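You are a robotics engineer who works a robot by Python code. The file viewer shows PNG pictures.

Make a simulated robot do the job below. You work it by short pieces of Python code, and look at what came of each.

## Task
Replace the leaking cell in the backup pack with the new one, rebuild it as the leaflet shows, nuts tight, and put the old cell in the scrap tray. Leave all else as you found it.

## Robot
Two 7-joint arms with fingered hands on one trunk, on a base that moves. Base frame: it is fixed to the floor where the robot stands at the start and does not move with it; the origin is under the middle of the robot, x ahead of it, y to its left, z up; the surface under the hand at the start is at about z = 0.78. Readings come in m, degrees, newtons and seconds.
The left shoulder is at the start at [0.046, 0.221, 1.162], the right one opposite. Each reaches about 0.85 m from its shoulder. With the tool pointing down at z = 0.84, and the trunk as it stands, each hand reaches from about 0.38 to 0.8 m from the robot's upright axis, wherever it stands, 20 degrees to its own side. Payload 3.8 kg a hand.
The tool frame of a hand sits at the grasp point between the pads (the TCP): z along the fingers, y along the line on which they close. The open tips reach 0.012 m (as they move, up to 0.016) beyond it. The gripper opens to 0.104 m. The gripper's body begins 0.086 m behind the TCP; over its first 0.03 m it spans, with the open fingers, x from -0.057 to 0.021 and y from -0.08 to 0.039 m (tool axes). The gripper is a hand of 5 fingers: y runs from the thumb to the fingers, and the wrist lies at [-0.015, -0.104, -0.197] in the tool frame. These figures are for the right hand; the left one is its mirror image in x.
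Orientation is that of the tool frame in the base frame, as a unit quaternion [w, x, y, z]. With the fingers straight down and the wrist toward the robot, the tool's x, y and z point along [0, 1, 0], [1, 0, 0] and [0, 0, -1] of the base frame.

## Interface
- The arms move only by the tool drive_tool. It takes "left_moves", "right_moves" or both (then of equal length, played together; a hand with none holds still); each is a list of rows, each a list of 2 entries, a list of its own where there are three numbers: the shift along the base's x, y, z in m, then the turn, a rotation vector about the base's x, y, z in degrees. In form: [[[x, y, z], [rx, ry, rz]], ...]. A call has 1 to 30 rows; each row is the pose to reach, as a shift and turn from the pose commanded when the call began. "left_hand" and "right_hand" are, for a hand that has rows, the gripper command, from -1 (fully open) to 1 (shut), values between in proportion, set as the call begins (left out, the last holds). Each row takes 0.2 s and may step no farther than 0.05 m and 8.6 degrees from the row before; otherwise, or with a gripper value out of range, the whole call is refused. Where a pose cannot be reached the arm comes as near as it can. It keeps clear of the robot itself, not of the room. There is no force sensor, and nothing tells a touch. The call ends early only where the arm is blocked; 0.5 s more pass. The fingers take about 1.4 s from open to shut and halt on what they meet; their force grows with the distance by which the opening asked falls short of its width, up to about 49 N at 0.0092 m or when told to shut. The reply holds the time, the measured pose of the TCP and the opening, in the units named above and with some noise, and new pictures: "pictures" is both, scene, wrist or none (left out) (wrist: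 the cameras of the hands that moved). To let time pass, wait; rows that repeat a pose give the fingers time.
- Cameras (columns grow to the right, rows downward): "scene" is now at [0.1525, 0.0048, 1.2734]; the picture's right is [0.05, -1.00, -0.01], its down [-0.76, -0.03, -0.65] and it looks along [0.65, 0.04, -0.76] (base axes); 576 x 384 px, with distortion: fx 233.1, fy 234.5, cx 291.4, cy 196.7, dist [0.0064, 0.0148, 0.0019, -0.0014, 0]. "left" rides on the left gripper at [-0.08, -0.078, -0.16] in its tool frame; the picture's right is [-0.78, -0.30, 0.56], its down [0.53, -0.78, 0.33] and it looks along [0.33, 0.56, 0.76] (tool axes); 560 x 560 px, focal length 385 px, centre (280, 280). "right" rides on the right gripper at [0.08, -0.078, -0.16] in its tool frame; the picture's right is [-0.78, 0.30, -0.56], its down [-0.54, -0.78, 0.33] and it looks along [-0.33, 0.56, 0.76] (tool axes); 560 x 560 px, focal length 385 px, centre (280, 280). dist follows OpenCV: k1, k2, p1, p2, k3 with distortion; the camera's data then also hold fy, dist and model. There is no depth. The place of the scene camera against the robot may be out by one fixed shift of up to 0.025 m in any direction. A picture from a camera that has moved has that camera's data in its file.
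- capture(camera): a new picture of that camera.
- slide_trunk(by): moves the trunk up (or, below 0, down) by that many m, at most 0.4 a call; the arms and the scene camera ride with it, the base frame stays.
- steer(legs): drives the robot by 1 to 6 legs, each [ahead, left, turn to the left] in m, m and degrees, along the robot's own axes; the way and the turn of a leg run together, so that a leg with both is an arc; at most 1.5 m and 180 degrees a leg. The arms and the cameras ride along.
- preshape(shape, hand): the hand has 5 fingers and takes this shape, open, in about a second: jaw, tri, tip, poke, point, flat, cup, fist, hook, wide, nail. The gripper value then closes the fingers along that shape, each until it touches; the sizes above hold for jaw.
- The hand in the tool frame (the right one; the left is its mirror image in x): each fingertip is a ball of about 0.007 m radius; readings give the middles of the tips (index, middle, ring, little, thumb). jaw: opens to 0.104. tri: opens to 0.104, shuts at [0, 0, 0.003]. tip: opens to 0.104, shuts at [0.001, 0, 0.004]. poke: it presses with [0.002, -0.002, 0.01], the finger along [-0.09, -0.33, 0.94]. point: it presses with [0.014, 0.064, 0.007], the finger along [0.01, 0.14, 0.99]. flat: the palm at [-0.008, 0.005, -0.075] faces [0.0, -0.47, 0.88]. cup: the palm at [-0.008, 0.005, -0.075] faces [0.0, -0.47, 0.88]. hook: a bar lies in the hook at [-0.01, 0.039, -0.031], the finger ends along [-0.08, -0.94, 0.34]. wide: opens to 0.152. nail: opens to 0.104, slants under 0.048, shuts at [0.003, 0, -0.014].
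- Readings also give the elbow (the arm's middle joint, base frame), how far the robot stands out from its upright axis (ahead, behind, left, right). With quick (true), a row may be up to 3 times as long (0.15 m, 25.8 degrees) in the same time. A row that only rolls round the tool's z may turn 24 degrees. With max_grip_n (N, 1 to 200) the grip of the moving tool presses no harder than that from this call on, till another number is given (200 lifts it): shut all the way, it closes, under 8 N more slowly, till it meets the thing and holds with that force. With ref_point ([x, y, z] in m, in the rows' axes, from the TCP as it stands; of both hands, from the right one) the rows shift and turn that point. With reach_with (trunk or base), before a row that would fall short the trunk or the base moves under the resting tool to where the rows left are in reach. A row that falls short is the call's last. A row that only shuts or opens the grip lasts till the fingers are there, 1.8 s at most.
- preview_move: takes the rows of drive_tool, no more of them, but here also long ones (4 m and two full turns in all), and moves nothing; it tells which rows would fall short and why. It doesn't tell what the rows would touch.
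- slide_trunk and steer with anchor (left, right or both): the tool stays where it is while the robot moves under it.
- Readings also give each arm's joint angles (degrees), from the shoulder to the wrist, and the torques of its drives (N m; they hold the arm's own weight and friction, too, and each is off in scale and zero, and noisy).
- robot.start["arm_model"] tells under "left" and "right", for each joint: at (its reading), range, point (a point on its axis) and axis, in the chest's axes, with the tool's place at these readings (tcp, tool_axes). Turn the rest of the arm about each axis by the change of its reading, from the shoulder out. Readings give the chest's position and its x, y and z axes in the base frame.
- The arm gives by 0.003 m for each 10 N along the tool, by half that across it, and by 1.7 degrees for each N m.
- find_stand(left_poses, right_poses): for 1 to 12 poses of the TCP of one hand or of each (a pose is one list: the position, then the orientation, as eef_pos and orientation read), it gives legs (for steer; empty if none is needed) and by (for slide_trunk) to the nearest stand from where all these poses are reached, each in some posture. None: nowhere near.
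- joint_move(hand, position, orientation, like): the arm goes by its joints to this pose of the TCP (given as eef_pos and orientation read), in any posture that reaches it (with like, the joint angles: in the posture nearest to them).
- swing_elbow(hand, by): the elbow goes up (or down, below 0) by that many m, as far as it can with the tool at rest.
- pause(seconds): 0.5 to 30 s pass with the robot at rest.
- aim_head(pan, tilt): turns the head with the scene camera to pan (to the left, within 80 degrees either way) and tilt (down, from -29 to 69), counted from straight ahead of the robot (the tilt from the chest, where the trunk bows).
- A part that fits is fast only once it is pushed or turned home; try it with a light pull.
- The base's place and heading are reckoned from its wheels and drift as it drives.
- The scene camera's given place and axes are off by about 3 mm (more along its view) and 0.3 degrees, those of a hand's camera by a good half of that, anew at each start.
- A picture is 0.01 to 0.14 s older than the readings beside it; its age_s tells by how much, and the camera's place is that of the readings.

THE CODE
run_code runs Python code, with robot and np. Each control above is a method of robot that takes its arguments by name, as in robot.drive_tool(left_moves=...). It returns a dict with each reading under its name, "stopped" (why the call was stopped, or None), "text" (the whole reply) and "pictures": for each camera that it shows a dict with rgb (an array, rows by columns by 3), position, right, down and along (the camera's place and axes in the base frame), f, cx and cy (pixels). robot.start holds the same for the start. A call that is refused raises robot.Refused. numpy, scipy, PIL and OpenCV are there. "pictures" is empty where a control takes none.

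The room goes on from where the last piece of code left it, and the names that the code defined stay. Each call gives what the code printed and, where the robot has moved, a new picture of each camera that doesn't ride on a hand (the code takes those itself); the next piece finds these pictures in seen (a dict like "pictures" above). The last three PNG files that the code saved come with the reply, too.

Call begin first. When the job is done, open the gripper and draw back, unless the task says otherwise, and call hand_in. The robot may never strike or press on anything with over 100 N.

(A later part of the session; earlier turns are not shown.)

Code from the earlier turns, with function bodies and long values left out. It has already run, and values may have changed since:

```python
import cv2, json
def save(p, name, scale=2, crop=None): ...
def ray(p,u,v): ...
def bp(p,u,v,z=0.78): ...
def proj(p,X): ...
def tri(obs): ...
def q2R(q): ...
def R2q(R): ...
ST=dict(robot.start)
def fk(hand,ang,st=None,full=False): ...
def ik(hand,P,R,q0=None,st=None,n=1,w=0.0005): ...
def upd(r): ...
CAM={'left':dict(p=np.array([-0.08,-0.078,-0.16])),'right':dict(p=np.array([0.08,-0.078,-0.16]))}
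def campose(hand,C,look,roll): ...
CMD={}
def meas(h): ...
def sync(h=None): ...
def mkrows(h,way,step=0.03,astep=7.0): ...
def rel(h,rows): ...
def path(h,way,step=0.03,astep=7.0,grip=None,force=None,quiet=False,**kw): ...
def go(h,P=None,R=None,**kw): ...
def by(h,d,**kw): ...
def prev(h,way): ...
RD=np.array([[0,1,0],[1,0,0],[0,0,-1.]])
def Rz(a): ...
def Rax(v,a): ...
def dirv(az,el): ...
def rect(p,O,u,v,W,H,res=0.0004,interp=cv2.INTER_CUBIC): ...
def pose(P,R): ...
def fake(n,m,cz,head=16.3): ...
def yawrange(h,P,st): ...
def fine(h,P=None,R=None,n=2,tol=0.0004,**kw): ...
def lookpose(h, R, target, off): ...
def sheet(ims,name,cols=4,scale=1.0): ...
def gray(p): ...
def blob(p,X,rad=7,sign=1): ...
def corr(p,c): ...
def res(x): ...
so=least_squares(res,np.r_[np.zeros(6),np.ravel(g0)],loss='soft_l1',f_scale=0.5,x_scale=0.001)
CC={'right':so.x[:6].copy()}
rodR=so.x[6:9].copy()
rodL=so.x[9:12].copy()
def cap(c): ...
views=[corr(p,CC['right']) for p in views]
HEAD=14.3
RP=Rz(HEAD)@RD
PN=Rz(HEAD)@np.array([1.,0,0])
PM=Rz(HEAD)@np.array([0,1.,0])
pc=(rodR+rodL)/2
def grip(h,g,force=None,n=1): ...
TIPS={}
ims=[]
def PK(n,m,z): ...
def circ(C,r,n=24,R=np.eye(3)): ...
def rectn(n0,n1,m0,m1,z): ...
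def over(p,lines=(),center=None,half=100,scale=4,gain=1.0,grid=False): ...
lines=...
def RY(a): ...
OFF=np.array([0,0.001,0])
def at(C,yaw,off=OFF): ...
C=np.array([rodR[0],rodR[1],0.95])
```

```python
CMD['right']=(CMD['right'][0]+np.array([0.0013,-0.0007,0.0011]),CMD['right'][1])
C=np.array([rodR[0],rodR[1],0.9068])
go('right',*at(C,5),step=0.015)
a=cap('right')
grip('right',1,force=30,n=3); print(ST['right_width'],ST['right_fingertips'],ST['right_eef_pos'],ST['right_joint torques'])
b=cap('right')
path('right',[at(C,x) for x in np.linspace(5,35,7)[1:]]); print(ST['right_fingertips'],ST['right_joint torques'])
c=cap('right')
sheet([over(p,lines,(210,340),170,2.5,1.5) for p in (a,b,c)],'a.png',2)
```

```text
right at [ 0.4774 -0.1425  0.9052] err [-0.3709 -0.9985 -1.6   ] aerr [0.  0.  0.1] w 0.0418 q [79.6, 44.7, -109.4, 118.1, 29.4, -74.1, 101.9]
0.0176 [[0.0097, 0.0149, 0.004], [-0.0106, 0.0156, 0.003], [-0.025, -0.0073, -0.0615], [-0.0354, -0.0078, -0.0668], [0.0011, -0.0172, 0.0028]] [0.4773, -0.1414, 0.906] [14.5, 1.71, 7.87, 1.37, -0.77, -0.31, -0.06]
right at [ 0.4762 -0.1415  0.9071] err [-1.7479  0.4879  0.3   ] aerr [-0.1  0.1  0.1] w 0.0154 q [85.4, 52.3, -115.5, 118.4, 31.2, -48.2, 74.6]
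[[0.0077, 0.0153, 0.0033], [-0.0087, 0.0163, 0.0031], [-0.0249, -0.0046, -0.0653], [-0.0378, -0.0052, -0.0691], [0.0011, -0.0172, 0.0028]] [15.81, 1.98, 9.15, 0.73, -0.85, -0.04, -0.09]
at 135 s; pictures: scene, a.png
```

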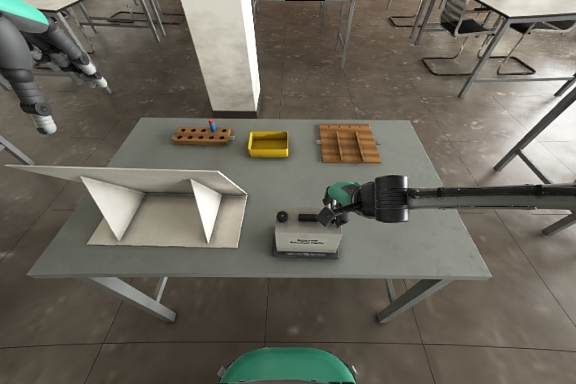

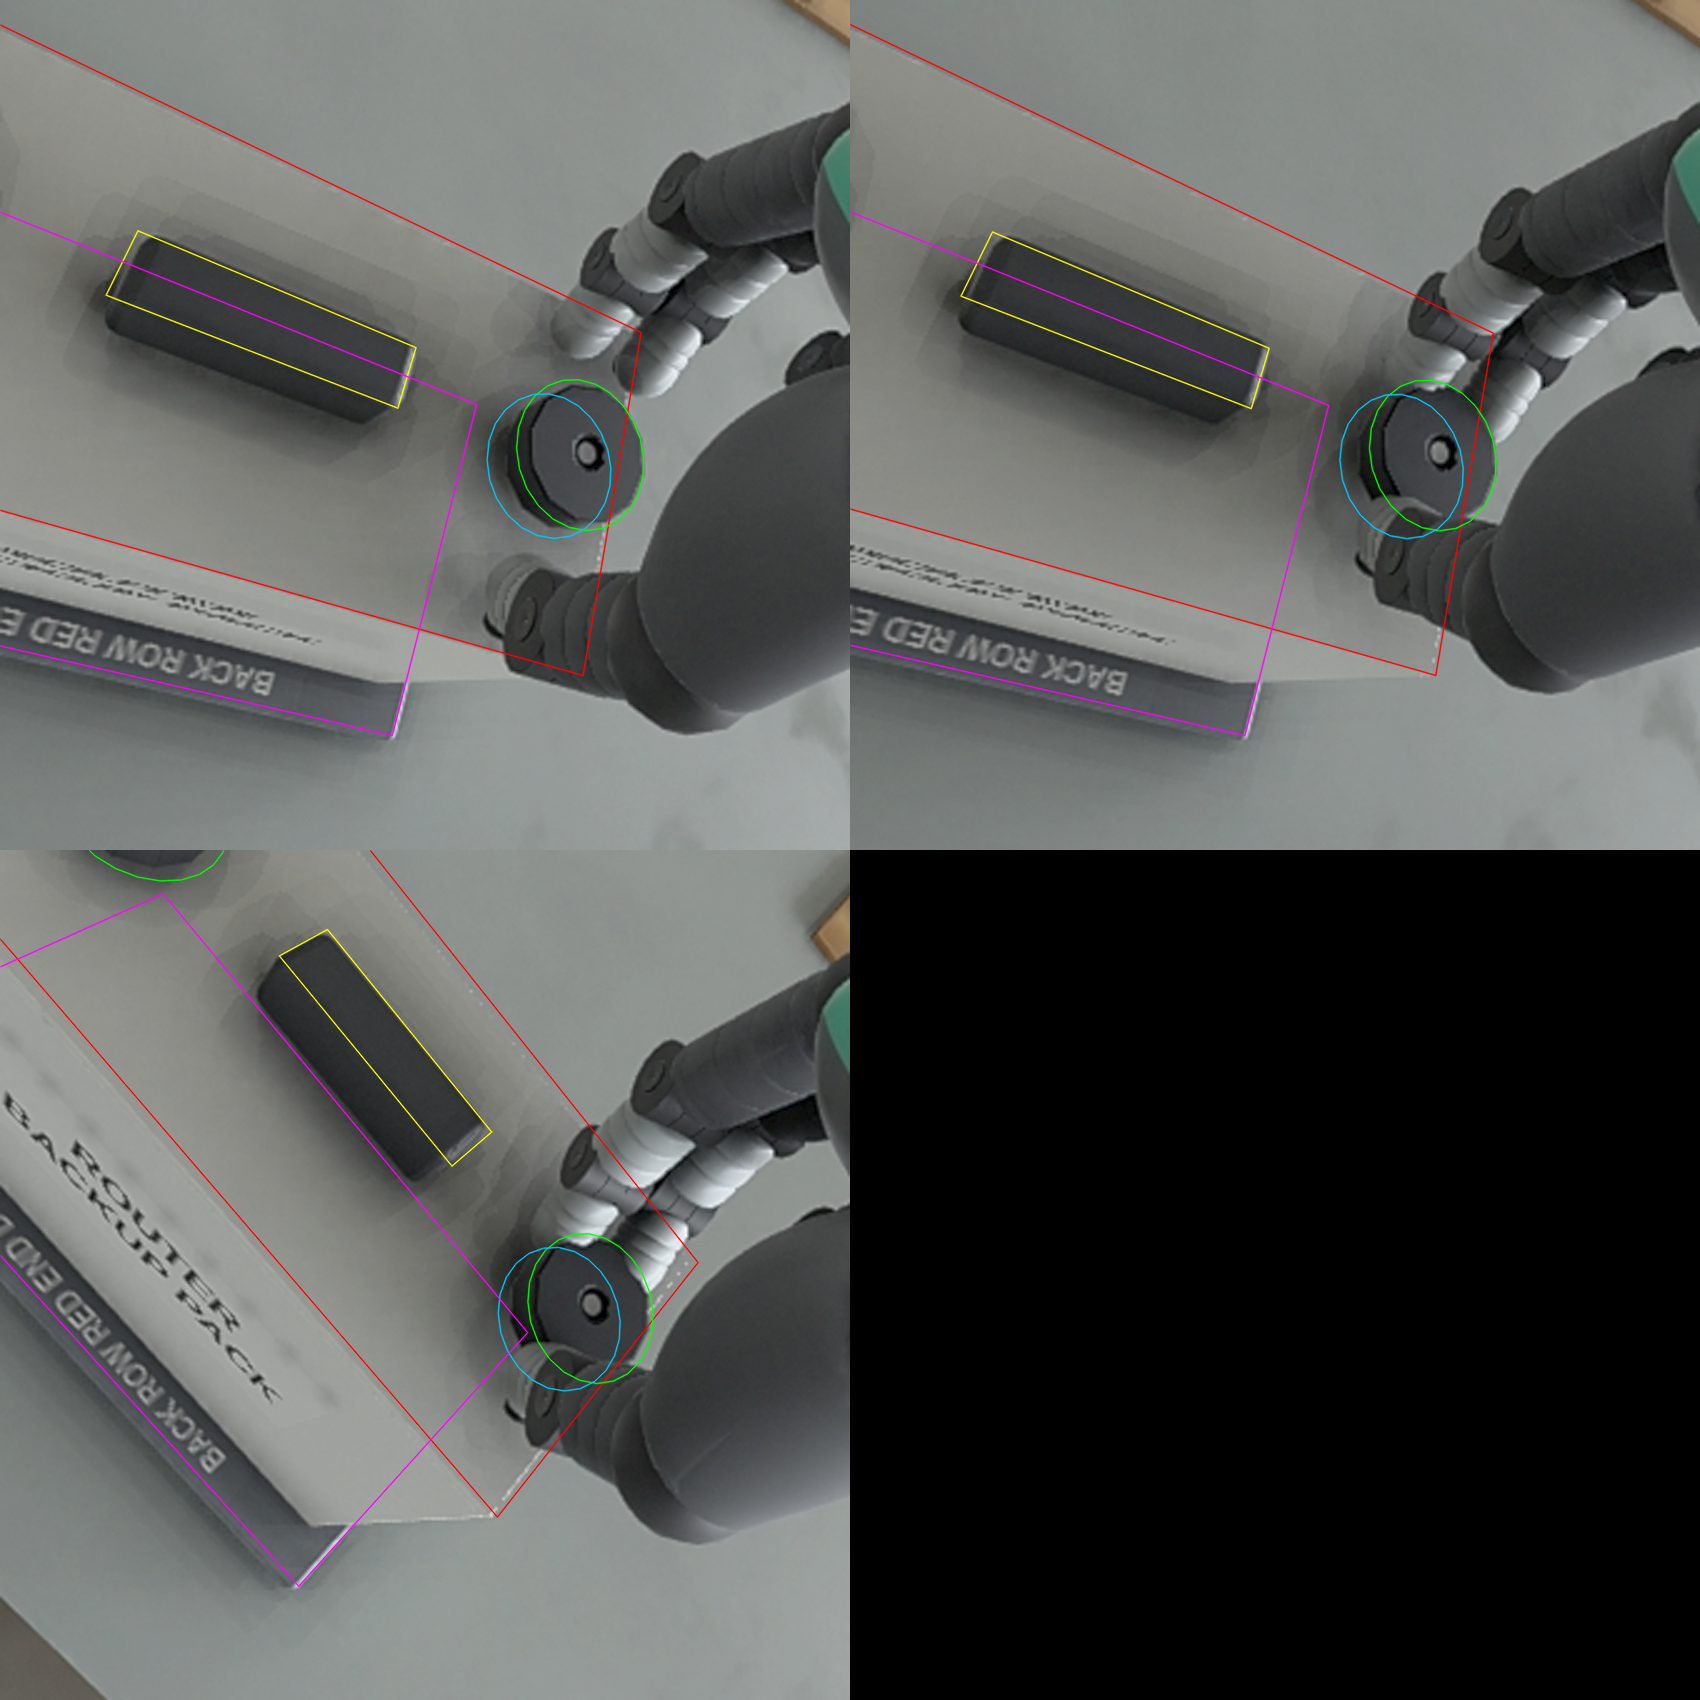

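```python
ims=[c]; a0=35
for a1 in (50,95,140,185):
    path('right',[at(C,x) for x in np.linspace(a0,a1,int((a1-a0)/6.5)+2)[1:]]); a0=a1
    print(ST['right_fingertips'],ST['right_joint torques'])
    ims.append(cap('right'))
grip('right',0.2,n=2); ims.append(cap('right'))
sheet([over(p,lines[:1],(275,350),60,5,1.6) for p in ims],'a.png',3)
```

```text
right at [ 0.4761 -0.142   0.9072] err [-2.0243  0.1804  0.4   ] aerr [0.  0.  0.2] w 0.0158 q [90.6, 53.4, -120.7, 115.8, 40.0, -34.6, 56.3]
[[0.0077, 0.0153, 0.0033], [-0.0087, 0.0163, 0.0031], [-0.0249, -0.0046, -0.0653], [-0.0378, -0.0052, -0.0691], [0.0011, -0.0172, 0.0028]] [16.55, 1.05, 9.45, 0.02, -0.81, 0.02, -0.19]
right at [ 0.4753 -0.1429  0.9063] err [-3.5542 -0.4895 -0.5   ] aerr [0.4 0.2 0.2] w 0.016 q [85.8, 51.6, -112.9, 99.5, 112.7, -33.9, -50.2]
[[0.0077, 0.0153, 0.0033], [-0.0087, 0.0163, 0.0031], [-0.0249, -0.0046, -0.0653], [-0.0378, -0.0052, -0.0691], [0.0011, -0.0172, 0.0028]] [17.49, 1.31, 11.03, -0.59, -0.12, 0.91, -0.33]
right at [ 0.478  -0.1439  0.9056] err [-1.5331 -1.8429 -1.2   ] aerr [-0.2  0.3  0.1] w 0.0157 q [80.5, 38.5, -103.6, 78.7, 125.1, -68.2, -97.0]
[[0.0077, 0.0153, 0.0033], [-0.0091, 0.0174, 0.0027], [-0.0249, -0.0046, -0.0653], [-0.0378, -0.0052, -0.0691], [-0.0001, -0.0163, 0.0032]] [20.12, -1.5, 11.48, 0.19, 0.68, 1.0, -0.41]
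right at [ 0.4794 -0.1445  0.9059] err [-0.3632 -3.1728 -0.9   ] aerr [-0.2  0.1 -0.1] w 0.0157 q [81.6, 22.7, -106.1, 63.5, 119.3, -92.2, -131.9]
[[0.0077, 0.0153, 0.0033], [-0.0091, 0.0174, 0.0027], [-0.0249, -0.0046, -0.0653], [-0.0378, -0.0052, -0.0691], [-0.0001, -0.0163, 0.0032]] [20.39, -4.03, 8.77, 0.59, 0.91, 0.46, -0.41]
at 144 s; pictures: scene, a.png
```

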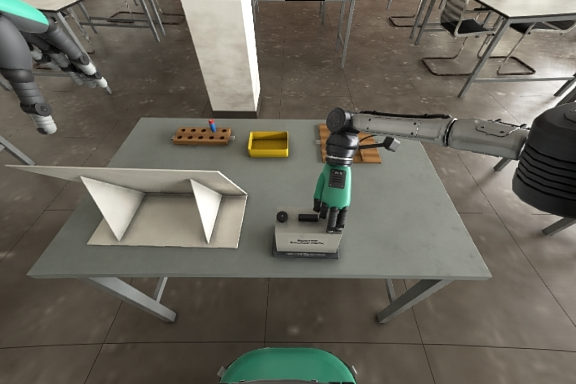

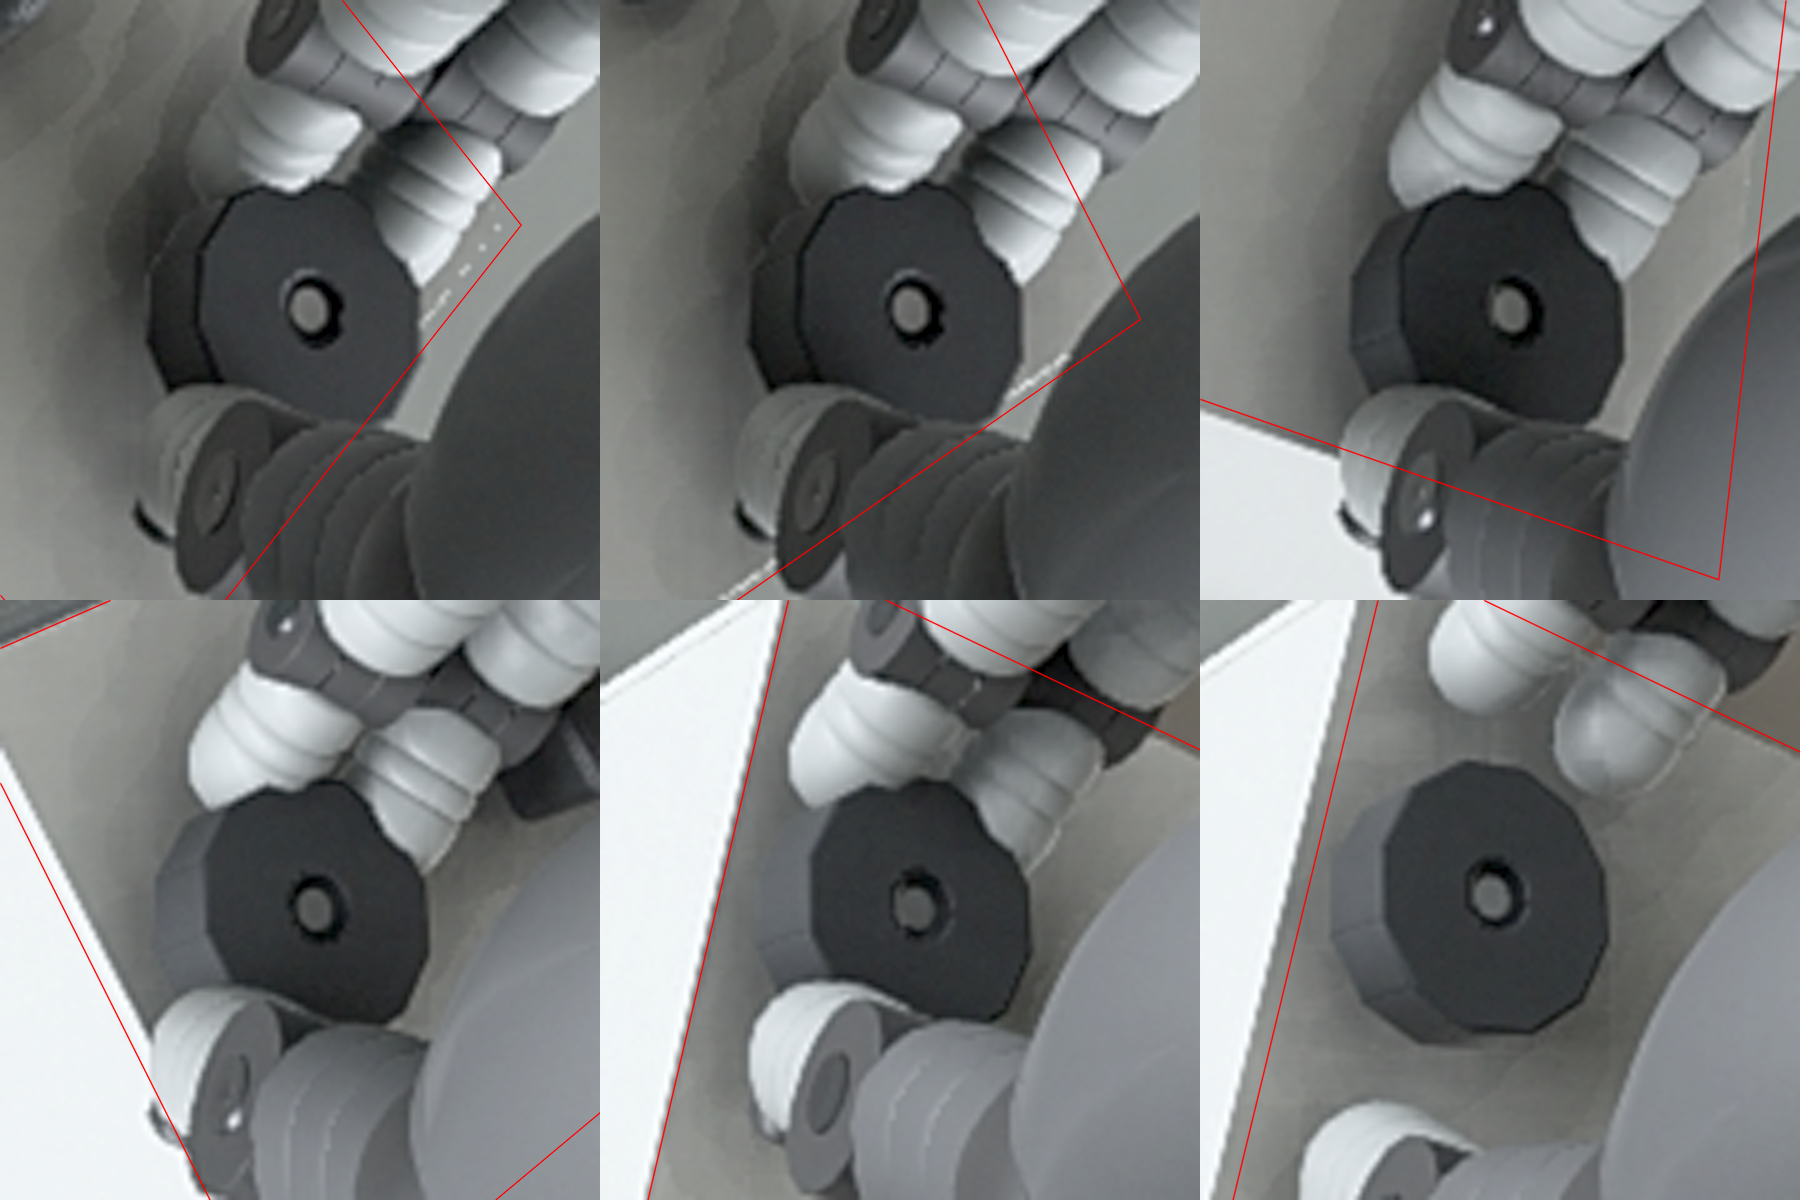

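```python
def toolxy(p,X):
    # tool coordinates of a base point, through the (corrected) camera of that picture
    Rc=np.stack([p['right'],p['down'],p['along']],1); return TC_R@(Rc.T@(np.array(X)-p['position']))+TC_p
_p=corr(dict(position=CAM['right']['p'],right=CAM['right']['R'][:,0],down=CAM['right']['R'][:,1],along=CAM['right']['R'][:,2]),CC['right'])
# better mount estimate from many raw readings
def mount(n=1):
    p=cap('right'); r=upd(robot.pause(seconds=0.5)); p=cap('right'); P,R=meas('right')
    return R.T@(p['position']-P), R.T@np.stack([p['right'],p['down'],p['along']],1)
TC_p,TC_R=mount(); print(TC_p,_p['position'],TC_R-np.stack([_p['right'],_p['down'],_p['along']],1))
def arc(C0,a0,a1,dz=0,st=6.5,off=None):
    n=int(abs(a1-a0)/st)+1
    return [at(np.array(C0)+[0,0,dz*i/n],a0+(a1-a0)*i/n,OFF if off is None else off) for i in range(1,n+1)]
def back(C,a0,a1,lift=0.016):
    C=np.array(C)
    path('right',[at(C+[0,0,lift],a0)]+arc(C+[0,0,lift],a0,a1,st=8.3),astep=8.5,quiet=True)
    go('right',*at(C,a1),step=0.008)
OFF=np.array([-0.0005,0.0008,0])
C=np.array([rodR[0],rodR[1],0.9072])
back(C,185,5)
p=cap('right'); b=blob(p,rodR); print('rod in tool',toolxy(p,bp(p,*b,rodR[2])),bp(p,*b,rodR[2]))
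grip('right',1,force=20,n=2); print(ST['right_width'],ST['right_fingertips'],ST['right_eef_pos'])
path('right',arc(C,5,185,0.0005))
grip('right',0.2,n=2); p2=cap('right')
nl=lambda rod,dz:[circ(rod+[0,0,dz],0.0135),circ(rod+[0,0,dz-0.010],0.0135),rod[None]]
sheet([over(q,nl(rodR,0)+lines[:1],(275,350),70,6,1.6) for q in (p,p2)],'a.png',3)
```

```text
[ 0.0819 -0.0783 -0.1604] [ 0.0805 -0.0772 -0.1612] [[ 0.0026 -0.0017 -0.0036]
 [ 0.0002  0.0001  0.0002]
 [-0.0038 -0.0025 -0.0017]]
right at [ 0.4766 -0.1408  0.9066] err [-1.1709  0.7015 -0.6   ] aerr [ 0.3 -0.2 -0.1] w 0.0419 q [74.4, 45.6, -104.1, 117.9, 27.5, -75.6, 99.3]
rod in tool [0.0006 0.0011 0.0011] [ 0.4803 -0.1413  0.9068]
0.0182 [[0.0095, 0.0152, 0.0038], [-0.0079, 0.0172, 0.0037], [-0.0248, -0.0063, -0.0623], [-0.0362, -0.0065, -0.0684], [0.0012, -0.0171, 0.0024]] [0.4768, -0.1407, 0.9067]
right at [ 0.4794 -0.1438  0.9074] err [-0.2076 -1.9573 -0.3   ] aerr [-0.2 -0.  -0.2] w 0.0164 q [81.4, 23.0, -105.1, 64.0, 118.6, -92.6, -131.3]
at 161 s; pictures: scene
```

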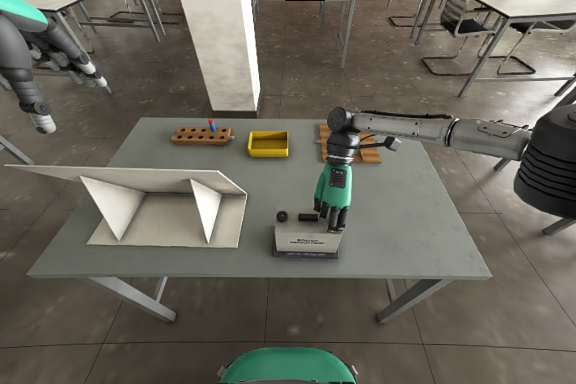

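View /workdir/runs/start0/a.png

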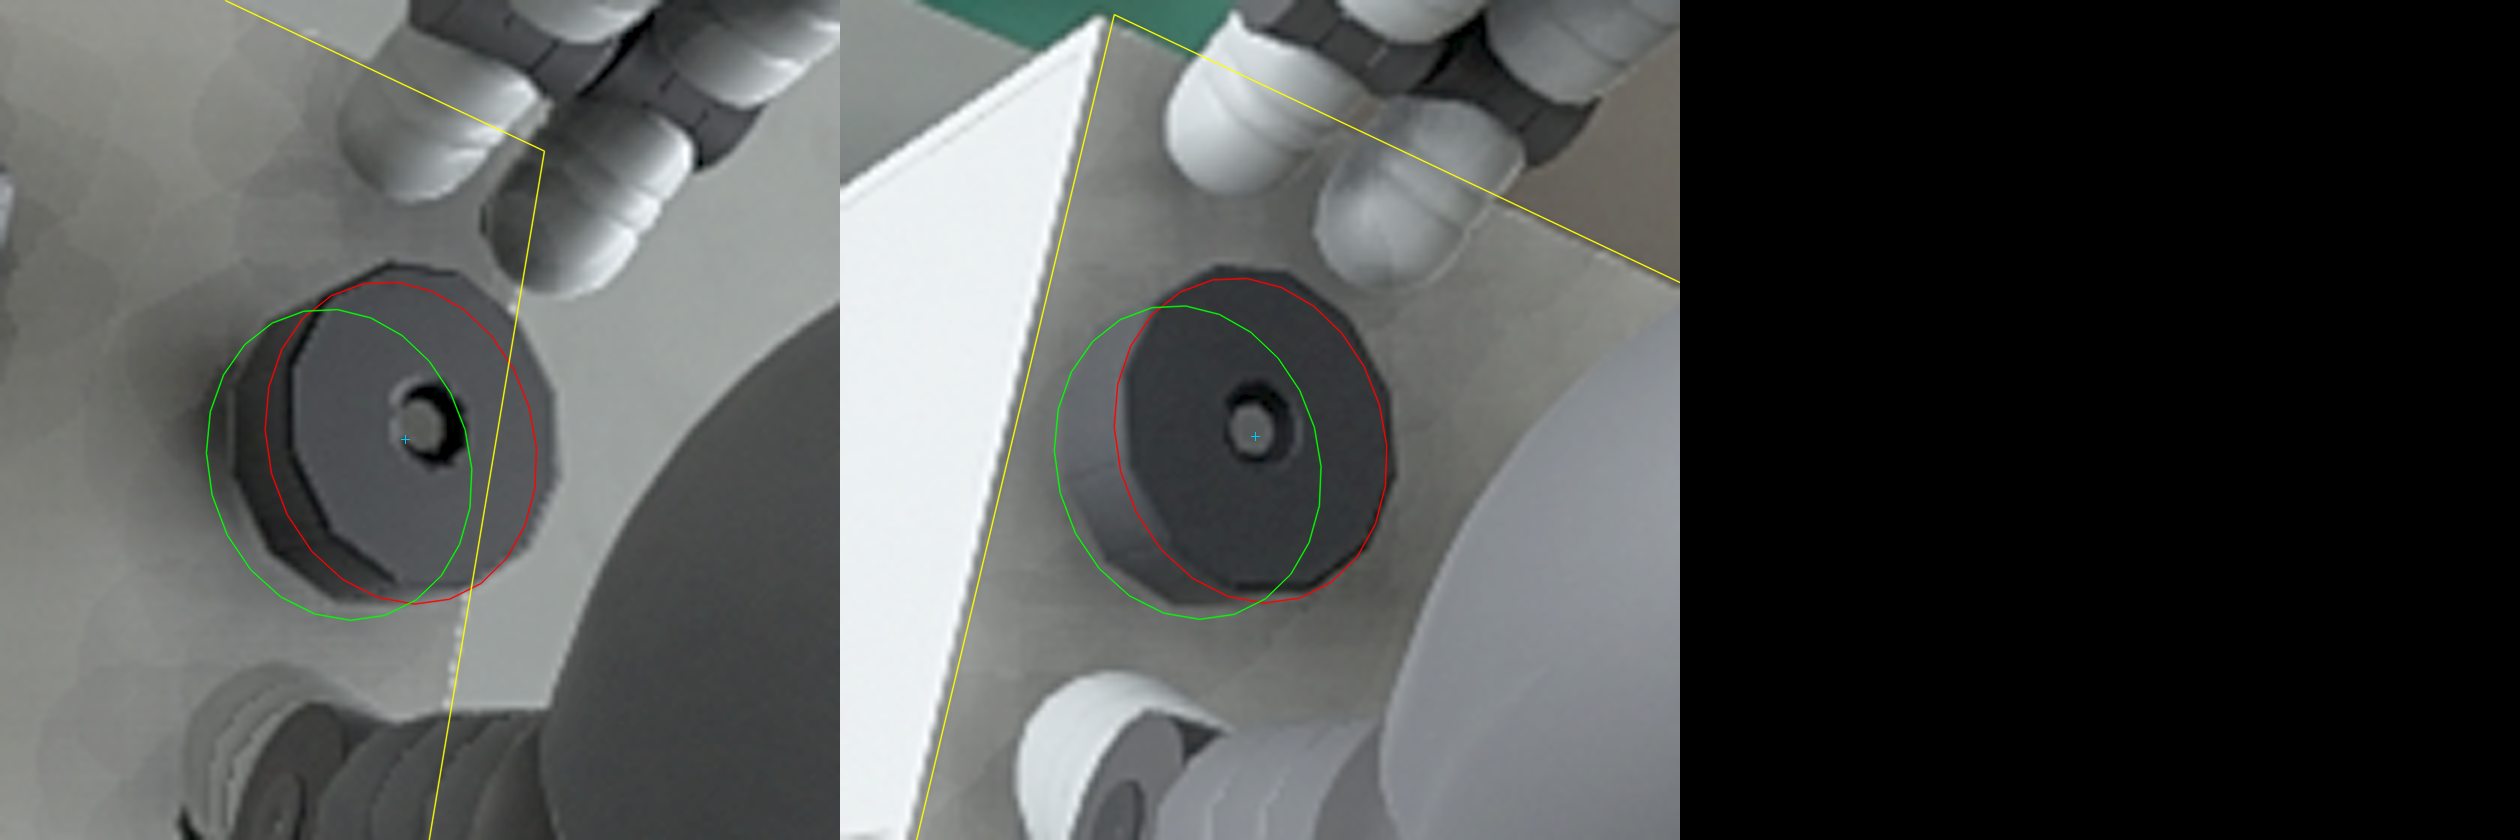

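```python
MT=[]
def cap(c):
    p=robot.capture(camera=c)['pictures'][c]
    p=corr(p,CC[c]) if c in CC else p
    if c=='right':
        P,R=meas('right'); MT.append((R.T@(p['position']-P),R.T@np.stack([p['right'],p['down'],p['along']],1)))
    if c!='scene': p['tool']=meas(c); p['tips']=np.array(ST[c+'_fingertips'])
    return p
def stroke(rod,z,a0,a1,dz,force=15,from_a=None):
    C=np.array([rod[0],rod[1],z])
    if from_a is not None: back(C,from_a,a0)
    p=cap('right')
    grip('right',1,force=force,n=2); w0=ST['right_width']
    path('right',arc(C,a0,a1,dz)); q=cap('right')
    grip('right',0.2,n=2)
    return p,q
log=[p]; turns=1.0
for i in range(4):
    a,b=stroke(rodR,0.9072+0.001*turns,5,185,0.0005,from_a=185); turns+=0.5; log.append(a)
back(np.array([rodR[0],rodR[1],0.9072+0.001*turns]),185,5); log.append(cap('right'))
sheet([over(q,nl(rodR,0)+lines[:1],(275,350),60,5,1.6) for q in log],'a.png',3)
print(np.array([m[0] for m in MT]))
```

```text
right at [ 0.4771 -0.1403  0.9066] err [-0.6709  1.2015 -1.6   ] aerr [ 0.3 -0.1  0.1] w 0.0413 q [76.8, 45.4, -106.0, 118.3, 28.5, -75.1, 100.3]
right at [ 0.4787 -0.1441  0.9077] err [-0.9076 -2.2573 -1.    ] aerr [ 0.1 -0.1  0.2] w 0.0172 q [81.2, 23.1, -104.9, 64.1, 118.3, -92.6, -131.6]
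right at [ 0.4771 -0.1399  0.9081] err [-0.6709  1.6015 -0.6   ] aerr [ 0.2 -0.1  0.4] w 0.0422 q [76.3, 45.8, -105.0, 118.7, 28.5, -75.4, 99.5]
right at [ 0.4794 -0.1428  0.9084] err [-0.2076 -0.9573 -0.8   ] aerr [-0.2 -0.  -0.1] w 0.0189 q [82.0, 23.0, -106.1, 64.4, 119.3, -92.1, -131.5]
right at [ 0.4768 -0.14    0.9085] err [-0.9709  1.5015 -0.7   ] aerr [0.4 0.1 0.1] w 0.0423 q [75.7, 45.6, -104.7, 118.2, 28.6, -75.4, 99.4]
right at [ 0.478  -0.1427  0.9102] err [-1.6076 -0.8573  0.5   ] aerr [ 0.1  0.7 -0.1] w 0.0186 q [80.8, 23.0, -104.2, 63.6, 118.5, -93.3, -131.5]
right at [ 0.4776 -0.139   0.9095] err [-0.1709  2.5015 -0.2   ] aerr [ 0.2 -0.1 -0.1] w 0.0429 q [77.4, 45.3, -106.4, 118.4, 28.9, -75.0, 100.5]
right at [ 0.478  -0.1428  0.9097] err [-1.6076 -0.9573 -0.5   ] aerr [-0.3  0.4 -0.1] w 0.0174 q [81.8, 23.0, -105.2, 64.3, 118.9, -93.0, -131.1]
right at [ 0.4756 -0.1406  0.9099] err [-2.1709  0.9015 -0.3   ] aerr [ 0.4 -0.2  0.4] w 0.0422 q [76.1, 45.7, -105.2, 118.5, 28.2, -75.3, 99.7]
[[ 0.0809 -0.0763 -0.1618]
 [ 0.0797 -0.0779 -0.1619]
 [ 0.0808 -0.0764 -0.1622]
 [ 0.0812 -0.0766 -0.1597]
 [ 0.0805 -0.0761 -0.1608]
 [ 0.0808 -0.0779 -0.1585]
 [ 0.0787 -0.0776 -0.1606]
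 [ 0.0801 -0.0784 -0.1602]
 [ 0.0806 -0.0752 -0.16  ]]
at 235 s; pictures: scene, a.png
```

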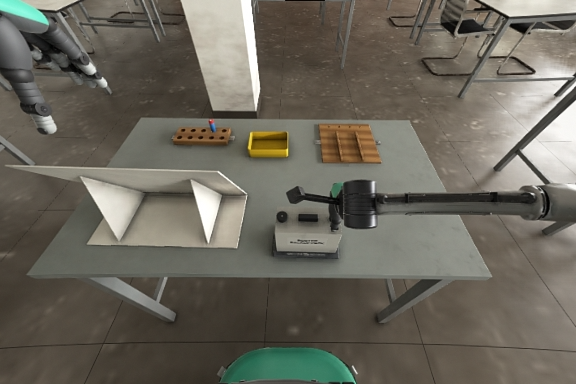

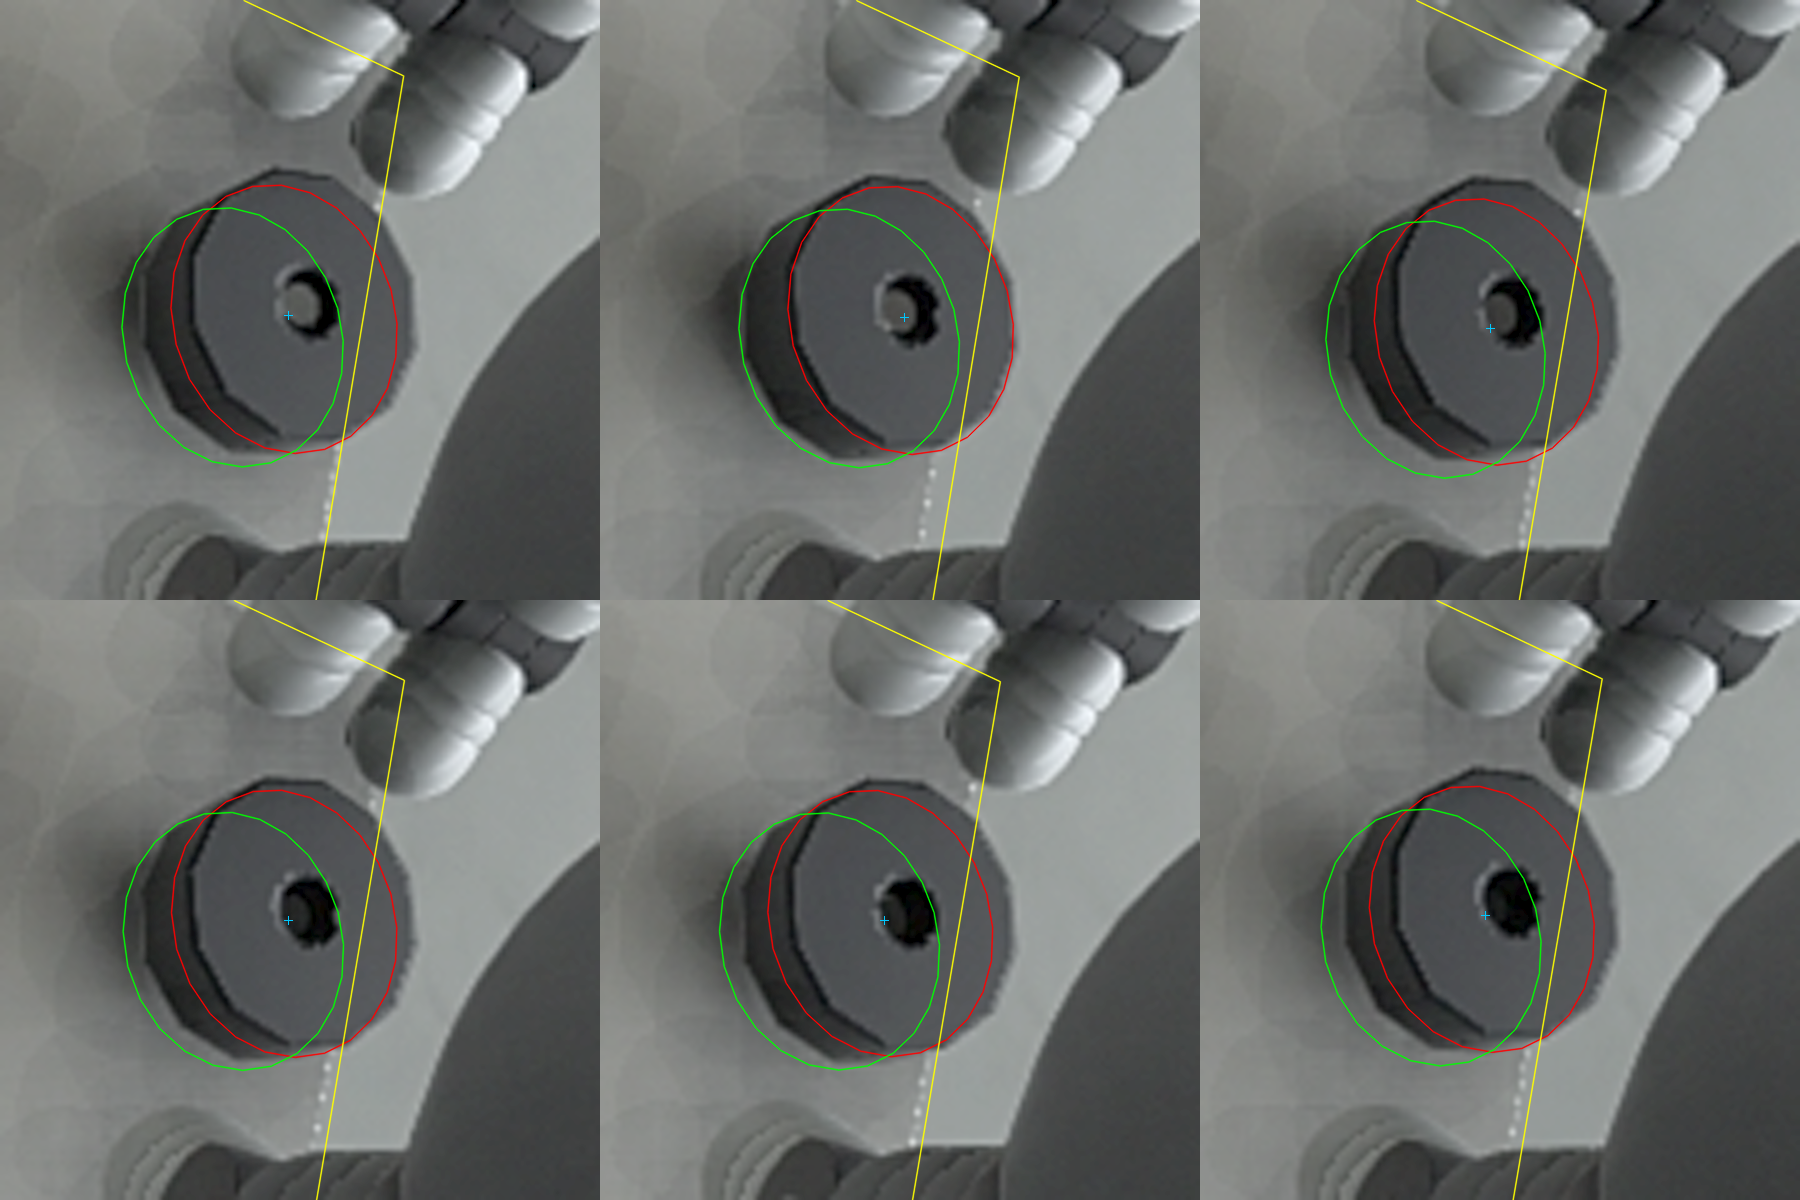

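```python
def shift(p,q,uv,half=12,srch=12):
    a=gray(p).astype(np.float32); b=gray(q).astype(np.float32); u,v=int(round(uv[0])),int(round(uv[1]))
    t=a[v-half:v+half+1,u-half:u+half+1]; s=b[v-half-srch:v+half+srch+1,u-half-srch:u+half+srch+1]
    m=cv2.matchTemplate(s,t,cv2.TM_CCOEFF_NORMED); j,i=np.unravel_index(np.argmax(m),m.shape)
    def sub(a,b,c): return 0.5*(a-c)/(a-2*b+c) if (a-2*b+c)!=0 else 0
    di=sub(*m[j,i-1:i+2]) if 0<i<m.shape[1]-1 else 0; dj=sub(*m[j-1:j+2,i]) if 0<j<m.shape[0]-1 else 0
    return np.array([i+di-srch,j+dj-srch]),float(m[j,i])
def unscrew(rod,z,a0,a1,corner,from_a=None,pull=0.0025):
    C=np.array([rod[0],rod[1],z]); dz=0.001*(a1-a0)/360
    if from_a is not None: back(C,from_a,a0)
    p=cap('right')
    grip('right',1,force=15,n=2)
    path('right',arc(C,a0,a1,dz),quiet=True); q=cap('right')
    by('right',[0,0,pull],quiet=True); q2=cap('right')
    sc,m1=shift(q,q2,proj(q,corner)); sn,m2=shift(q,q2,(275,352),half=18)
    d=np.linalg.norm(sc-sn); print('z',round(z,4),'w',ST['right_width'],'corner',sc.round(1),round(m1,2),'nut',sn.round(1),round(m2,2),'rel',round(d,2))
    free=d>1.3
    if not free:
        by('right',[0,0,-pull],quiet=True); grip('right',0.2,n=2)
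    return free,p,q,q2
log=[]; fa=None
for i in range(4):
    free,p,q,q2=unscrew(rodR,0.9072+0.001*turns,5,185,PK(-0.038,-0.081,0.895),from_a=fa); fa=185; turns+=0.5; log+= [p,q,q2]
    if free: break
print(turns,free)
sheet([over(q,[],(270,335),75,3,1.6) for q in log],'a.png',3)
```

```text
z 0.9102 w 0.0207 corner [0.4 0.5] 0.98 nut [-0.7 -0.1] 0.98 rel 1.28
right at [ 0.4751 -0.1403  0.9097] err [-2.6709  1.2015 -1.    ] aerr [ 0.2 -0.1  0.1] w 0.0418 q [76.7, 45.3, -106.1, 118.2, 28.6, -75.1, 100.4]
z 0.9107 w 0.0188 corner [0.1 0.2] 0.99 nut [-0.3  0.2] 0.99 rel 0.36
right at [ 0.4766 -0.1401  0.9117] err [-1.1709  1.4015  0.5   ] aerr [ 0.3  0.2 -0.1] w 0.0418 q [76.8, 45.5, -105.7, 118.4, 29.1, -75.2, 100.0]
z 0.9112 w 0.0173 corner [-1.   1.1] 1.0 nut [-0.2  0.3] 0.98 rel 1.1
right at [ 0.4763 -0.1401  0.9099] err [-1.4709  1.4015 -1.8   ] aerr [ 0.2 -0.2  0.1] w 0.0419 q [78.1, 45.3, -107.0, 118.7, 29.2, -75.1, 100.6]
z 0.9117 w 0.0195 corner [-1.1  0.9] 1.0 nut [0. 0.] 0.99 rel 1.47
5.0 True
at 297 s; pictures: scene, a.png
```

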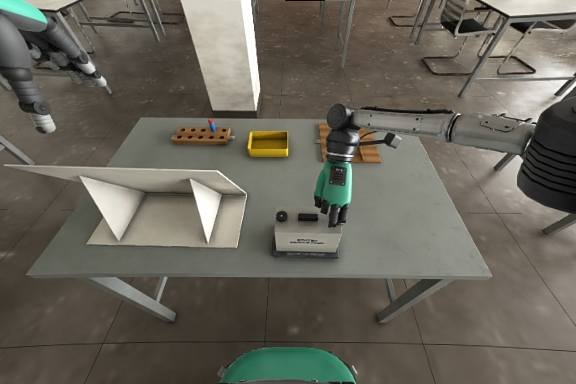

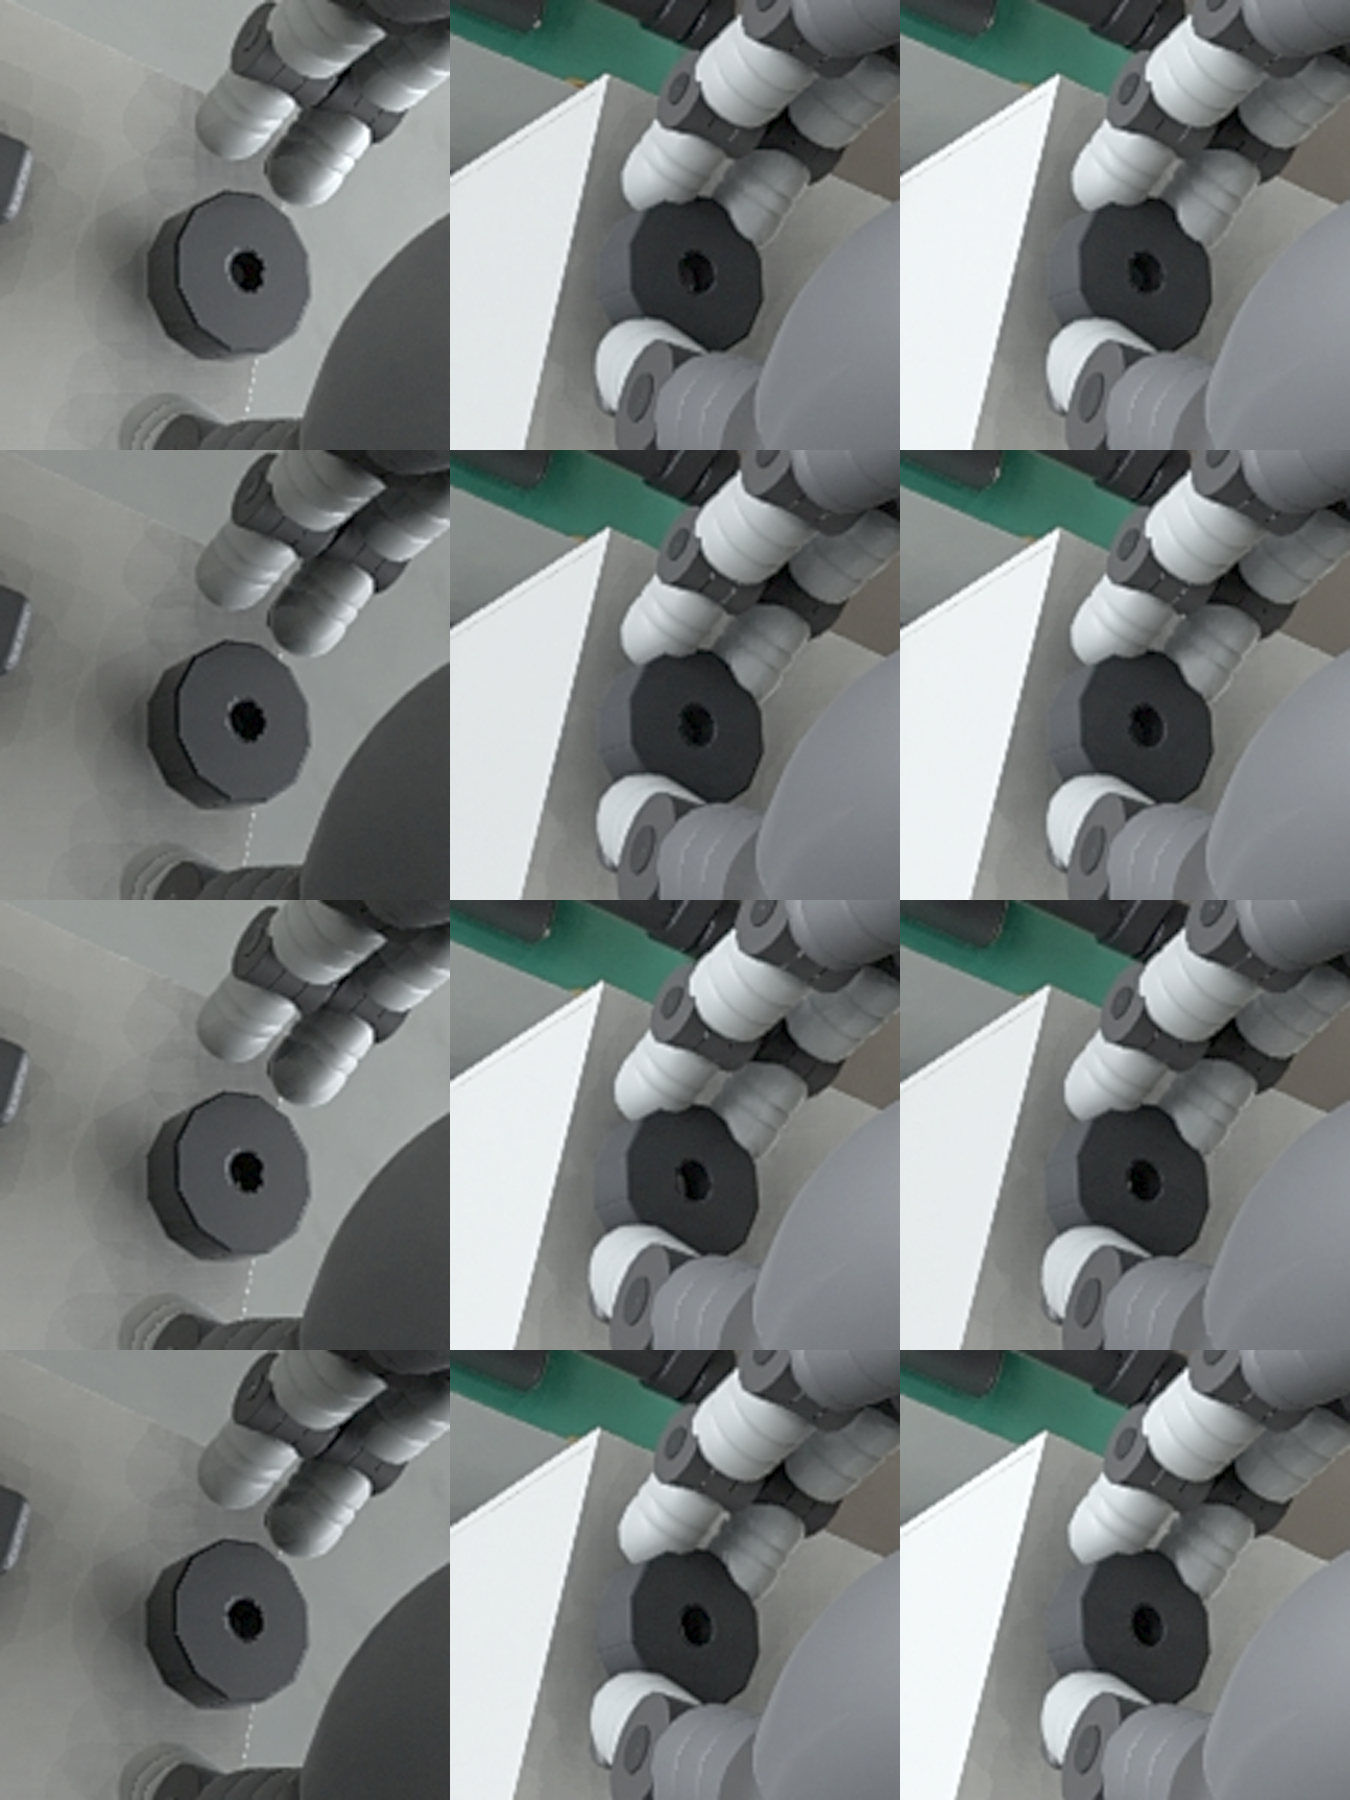

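```python
by('right',[0,0,0.003]); q3=cap('right')
print(shift(q2,q3,proj(q2,PK(-0.038,-0.081,0.895))),shift(q2,q3,(275,352),half=18),ST['right_joint torques'])
sheet([over(x,[],(230,335),150,2,1.6) for x in (q,q2,q3)],'a.png',3)
```

```text
right at [ 0.4776 -0.1405  0.9175] err [-2.0076  1.3427 -0.2   ] aerr [-0.3  0.4  0.1] w 0.0192 q [83.2, 22.8, -106.5, 64.7, 120.3, -92.9, -131.1]
(array([-2.7522,  1.3647]), 0.9870116710662842) (array([-0.0474,  0.1452]), 0.9903939962387085) [20.15, -1.82, 8.41, 0.75, 0.98, -0.14, -0.14]
at 298 s; pictures: scene, a.png
```

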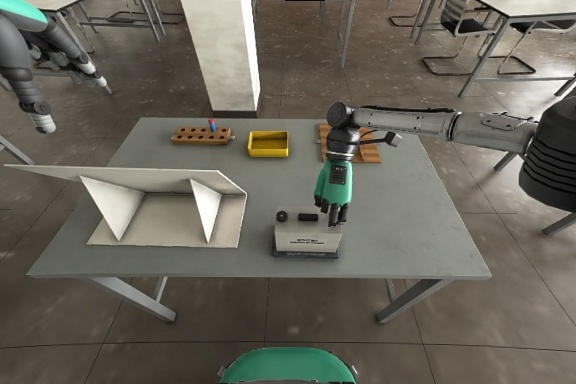

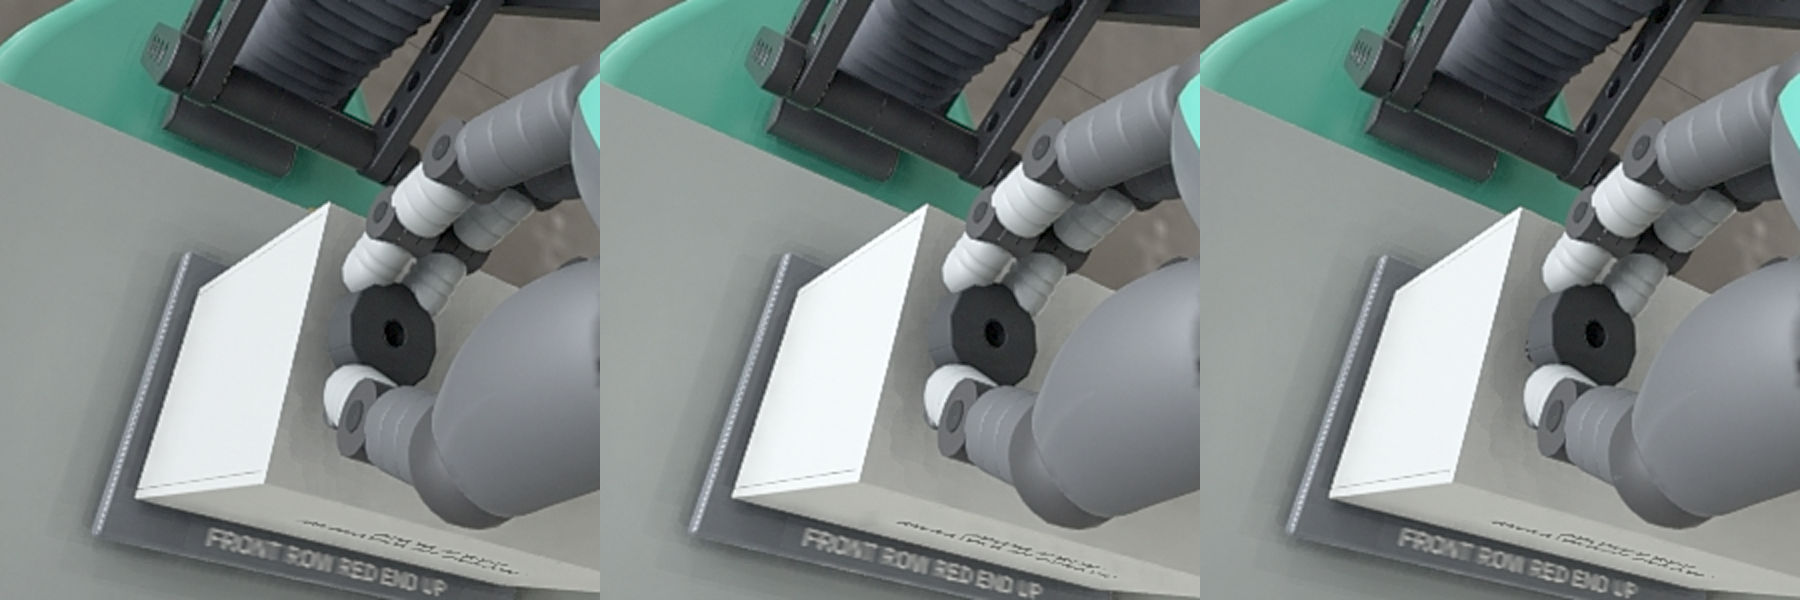

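```python
C=np.array([rodR[0],rodR[1],0.95])
go('right',*at(C,185),step=0.008)
a=cap('right')
path('right',arc(C,185,HEAD,st=8),astep=8.5)
b=cap('right')
NUT1=PK(0.0,-0.20,0.7915)
go('right',*at(NUT1+[0,0,0.16],HEAD)); go('right',*at(NUT1+[0,0,0.03],HEAD))
c=cap('right')
sheet([over(x,[rodR[None],rectn(-0.05,0.05,-0.09,0.09,0.78)],(230,335),150,3,1.6) for x in (a,b,c)],'a.png',2)
```

```text
right at [ 0.4778 -0.1404  0.9508] err [-1.9632  0.9272  0.8   ] aerr [-0.6  0.2 -0.1] w 0.0203 q [85.9, 24.9, -104.5, 68.6, 120.9, -95.2, -128.1]
right at [ 0.4758 -0.1407  0.9496] err [-2.0683  0.4274 -0.4   ] aerr [ 0.3 -0.1 -0.1] w 0.0209 q [85.9, 49.8, -108.6, 123.7, 34.3, -69.7, 91.7]
right at [ 0.5093 -0.2717  0.9509] err [-1.8861  0.9102 -0.6   ] aerr [ 0.2 -0.1 -0.1] w 0.0199 q [87.8, 75.3, -111.2, 126.5, 35.8, -54.1, 74.1]
right at [ 0.5088 -0.2721  0.8204] err [-2.3861  0.5102 -1.1   ] aerr [0.  0.  0.1] w 0.0211 q [71.7, 63.4, -114.6, 110.1, 15.3, -44.5, 91.1]
at 308 s; pictures: scene, a.png
```

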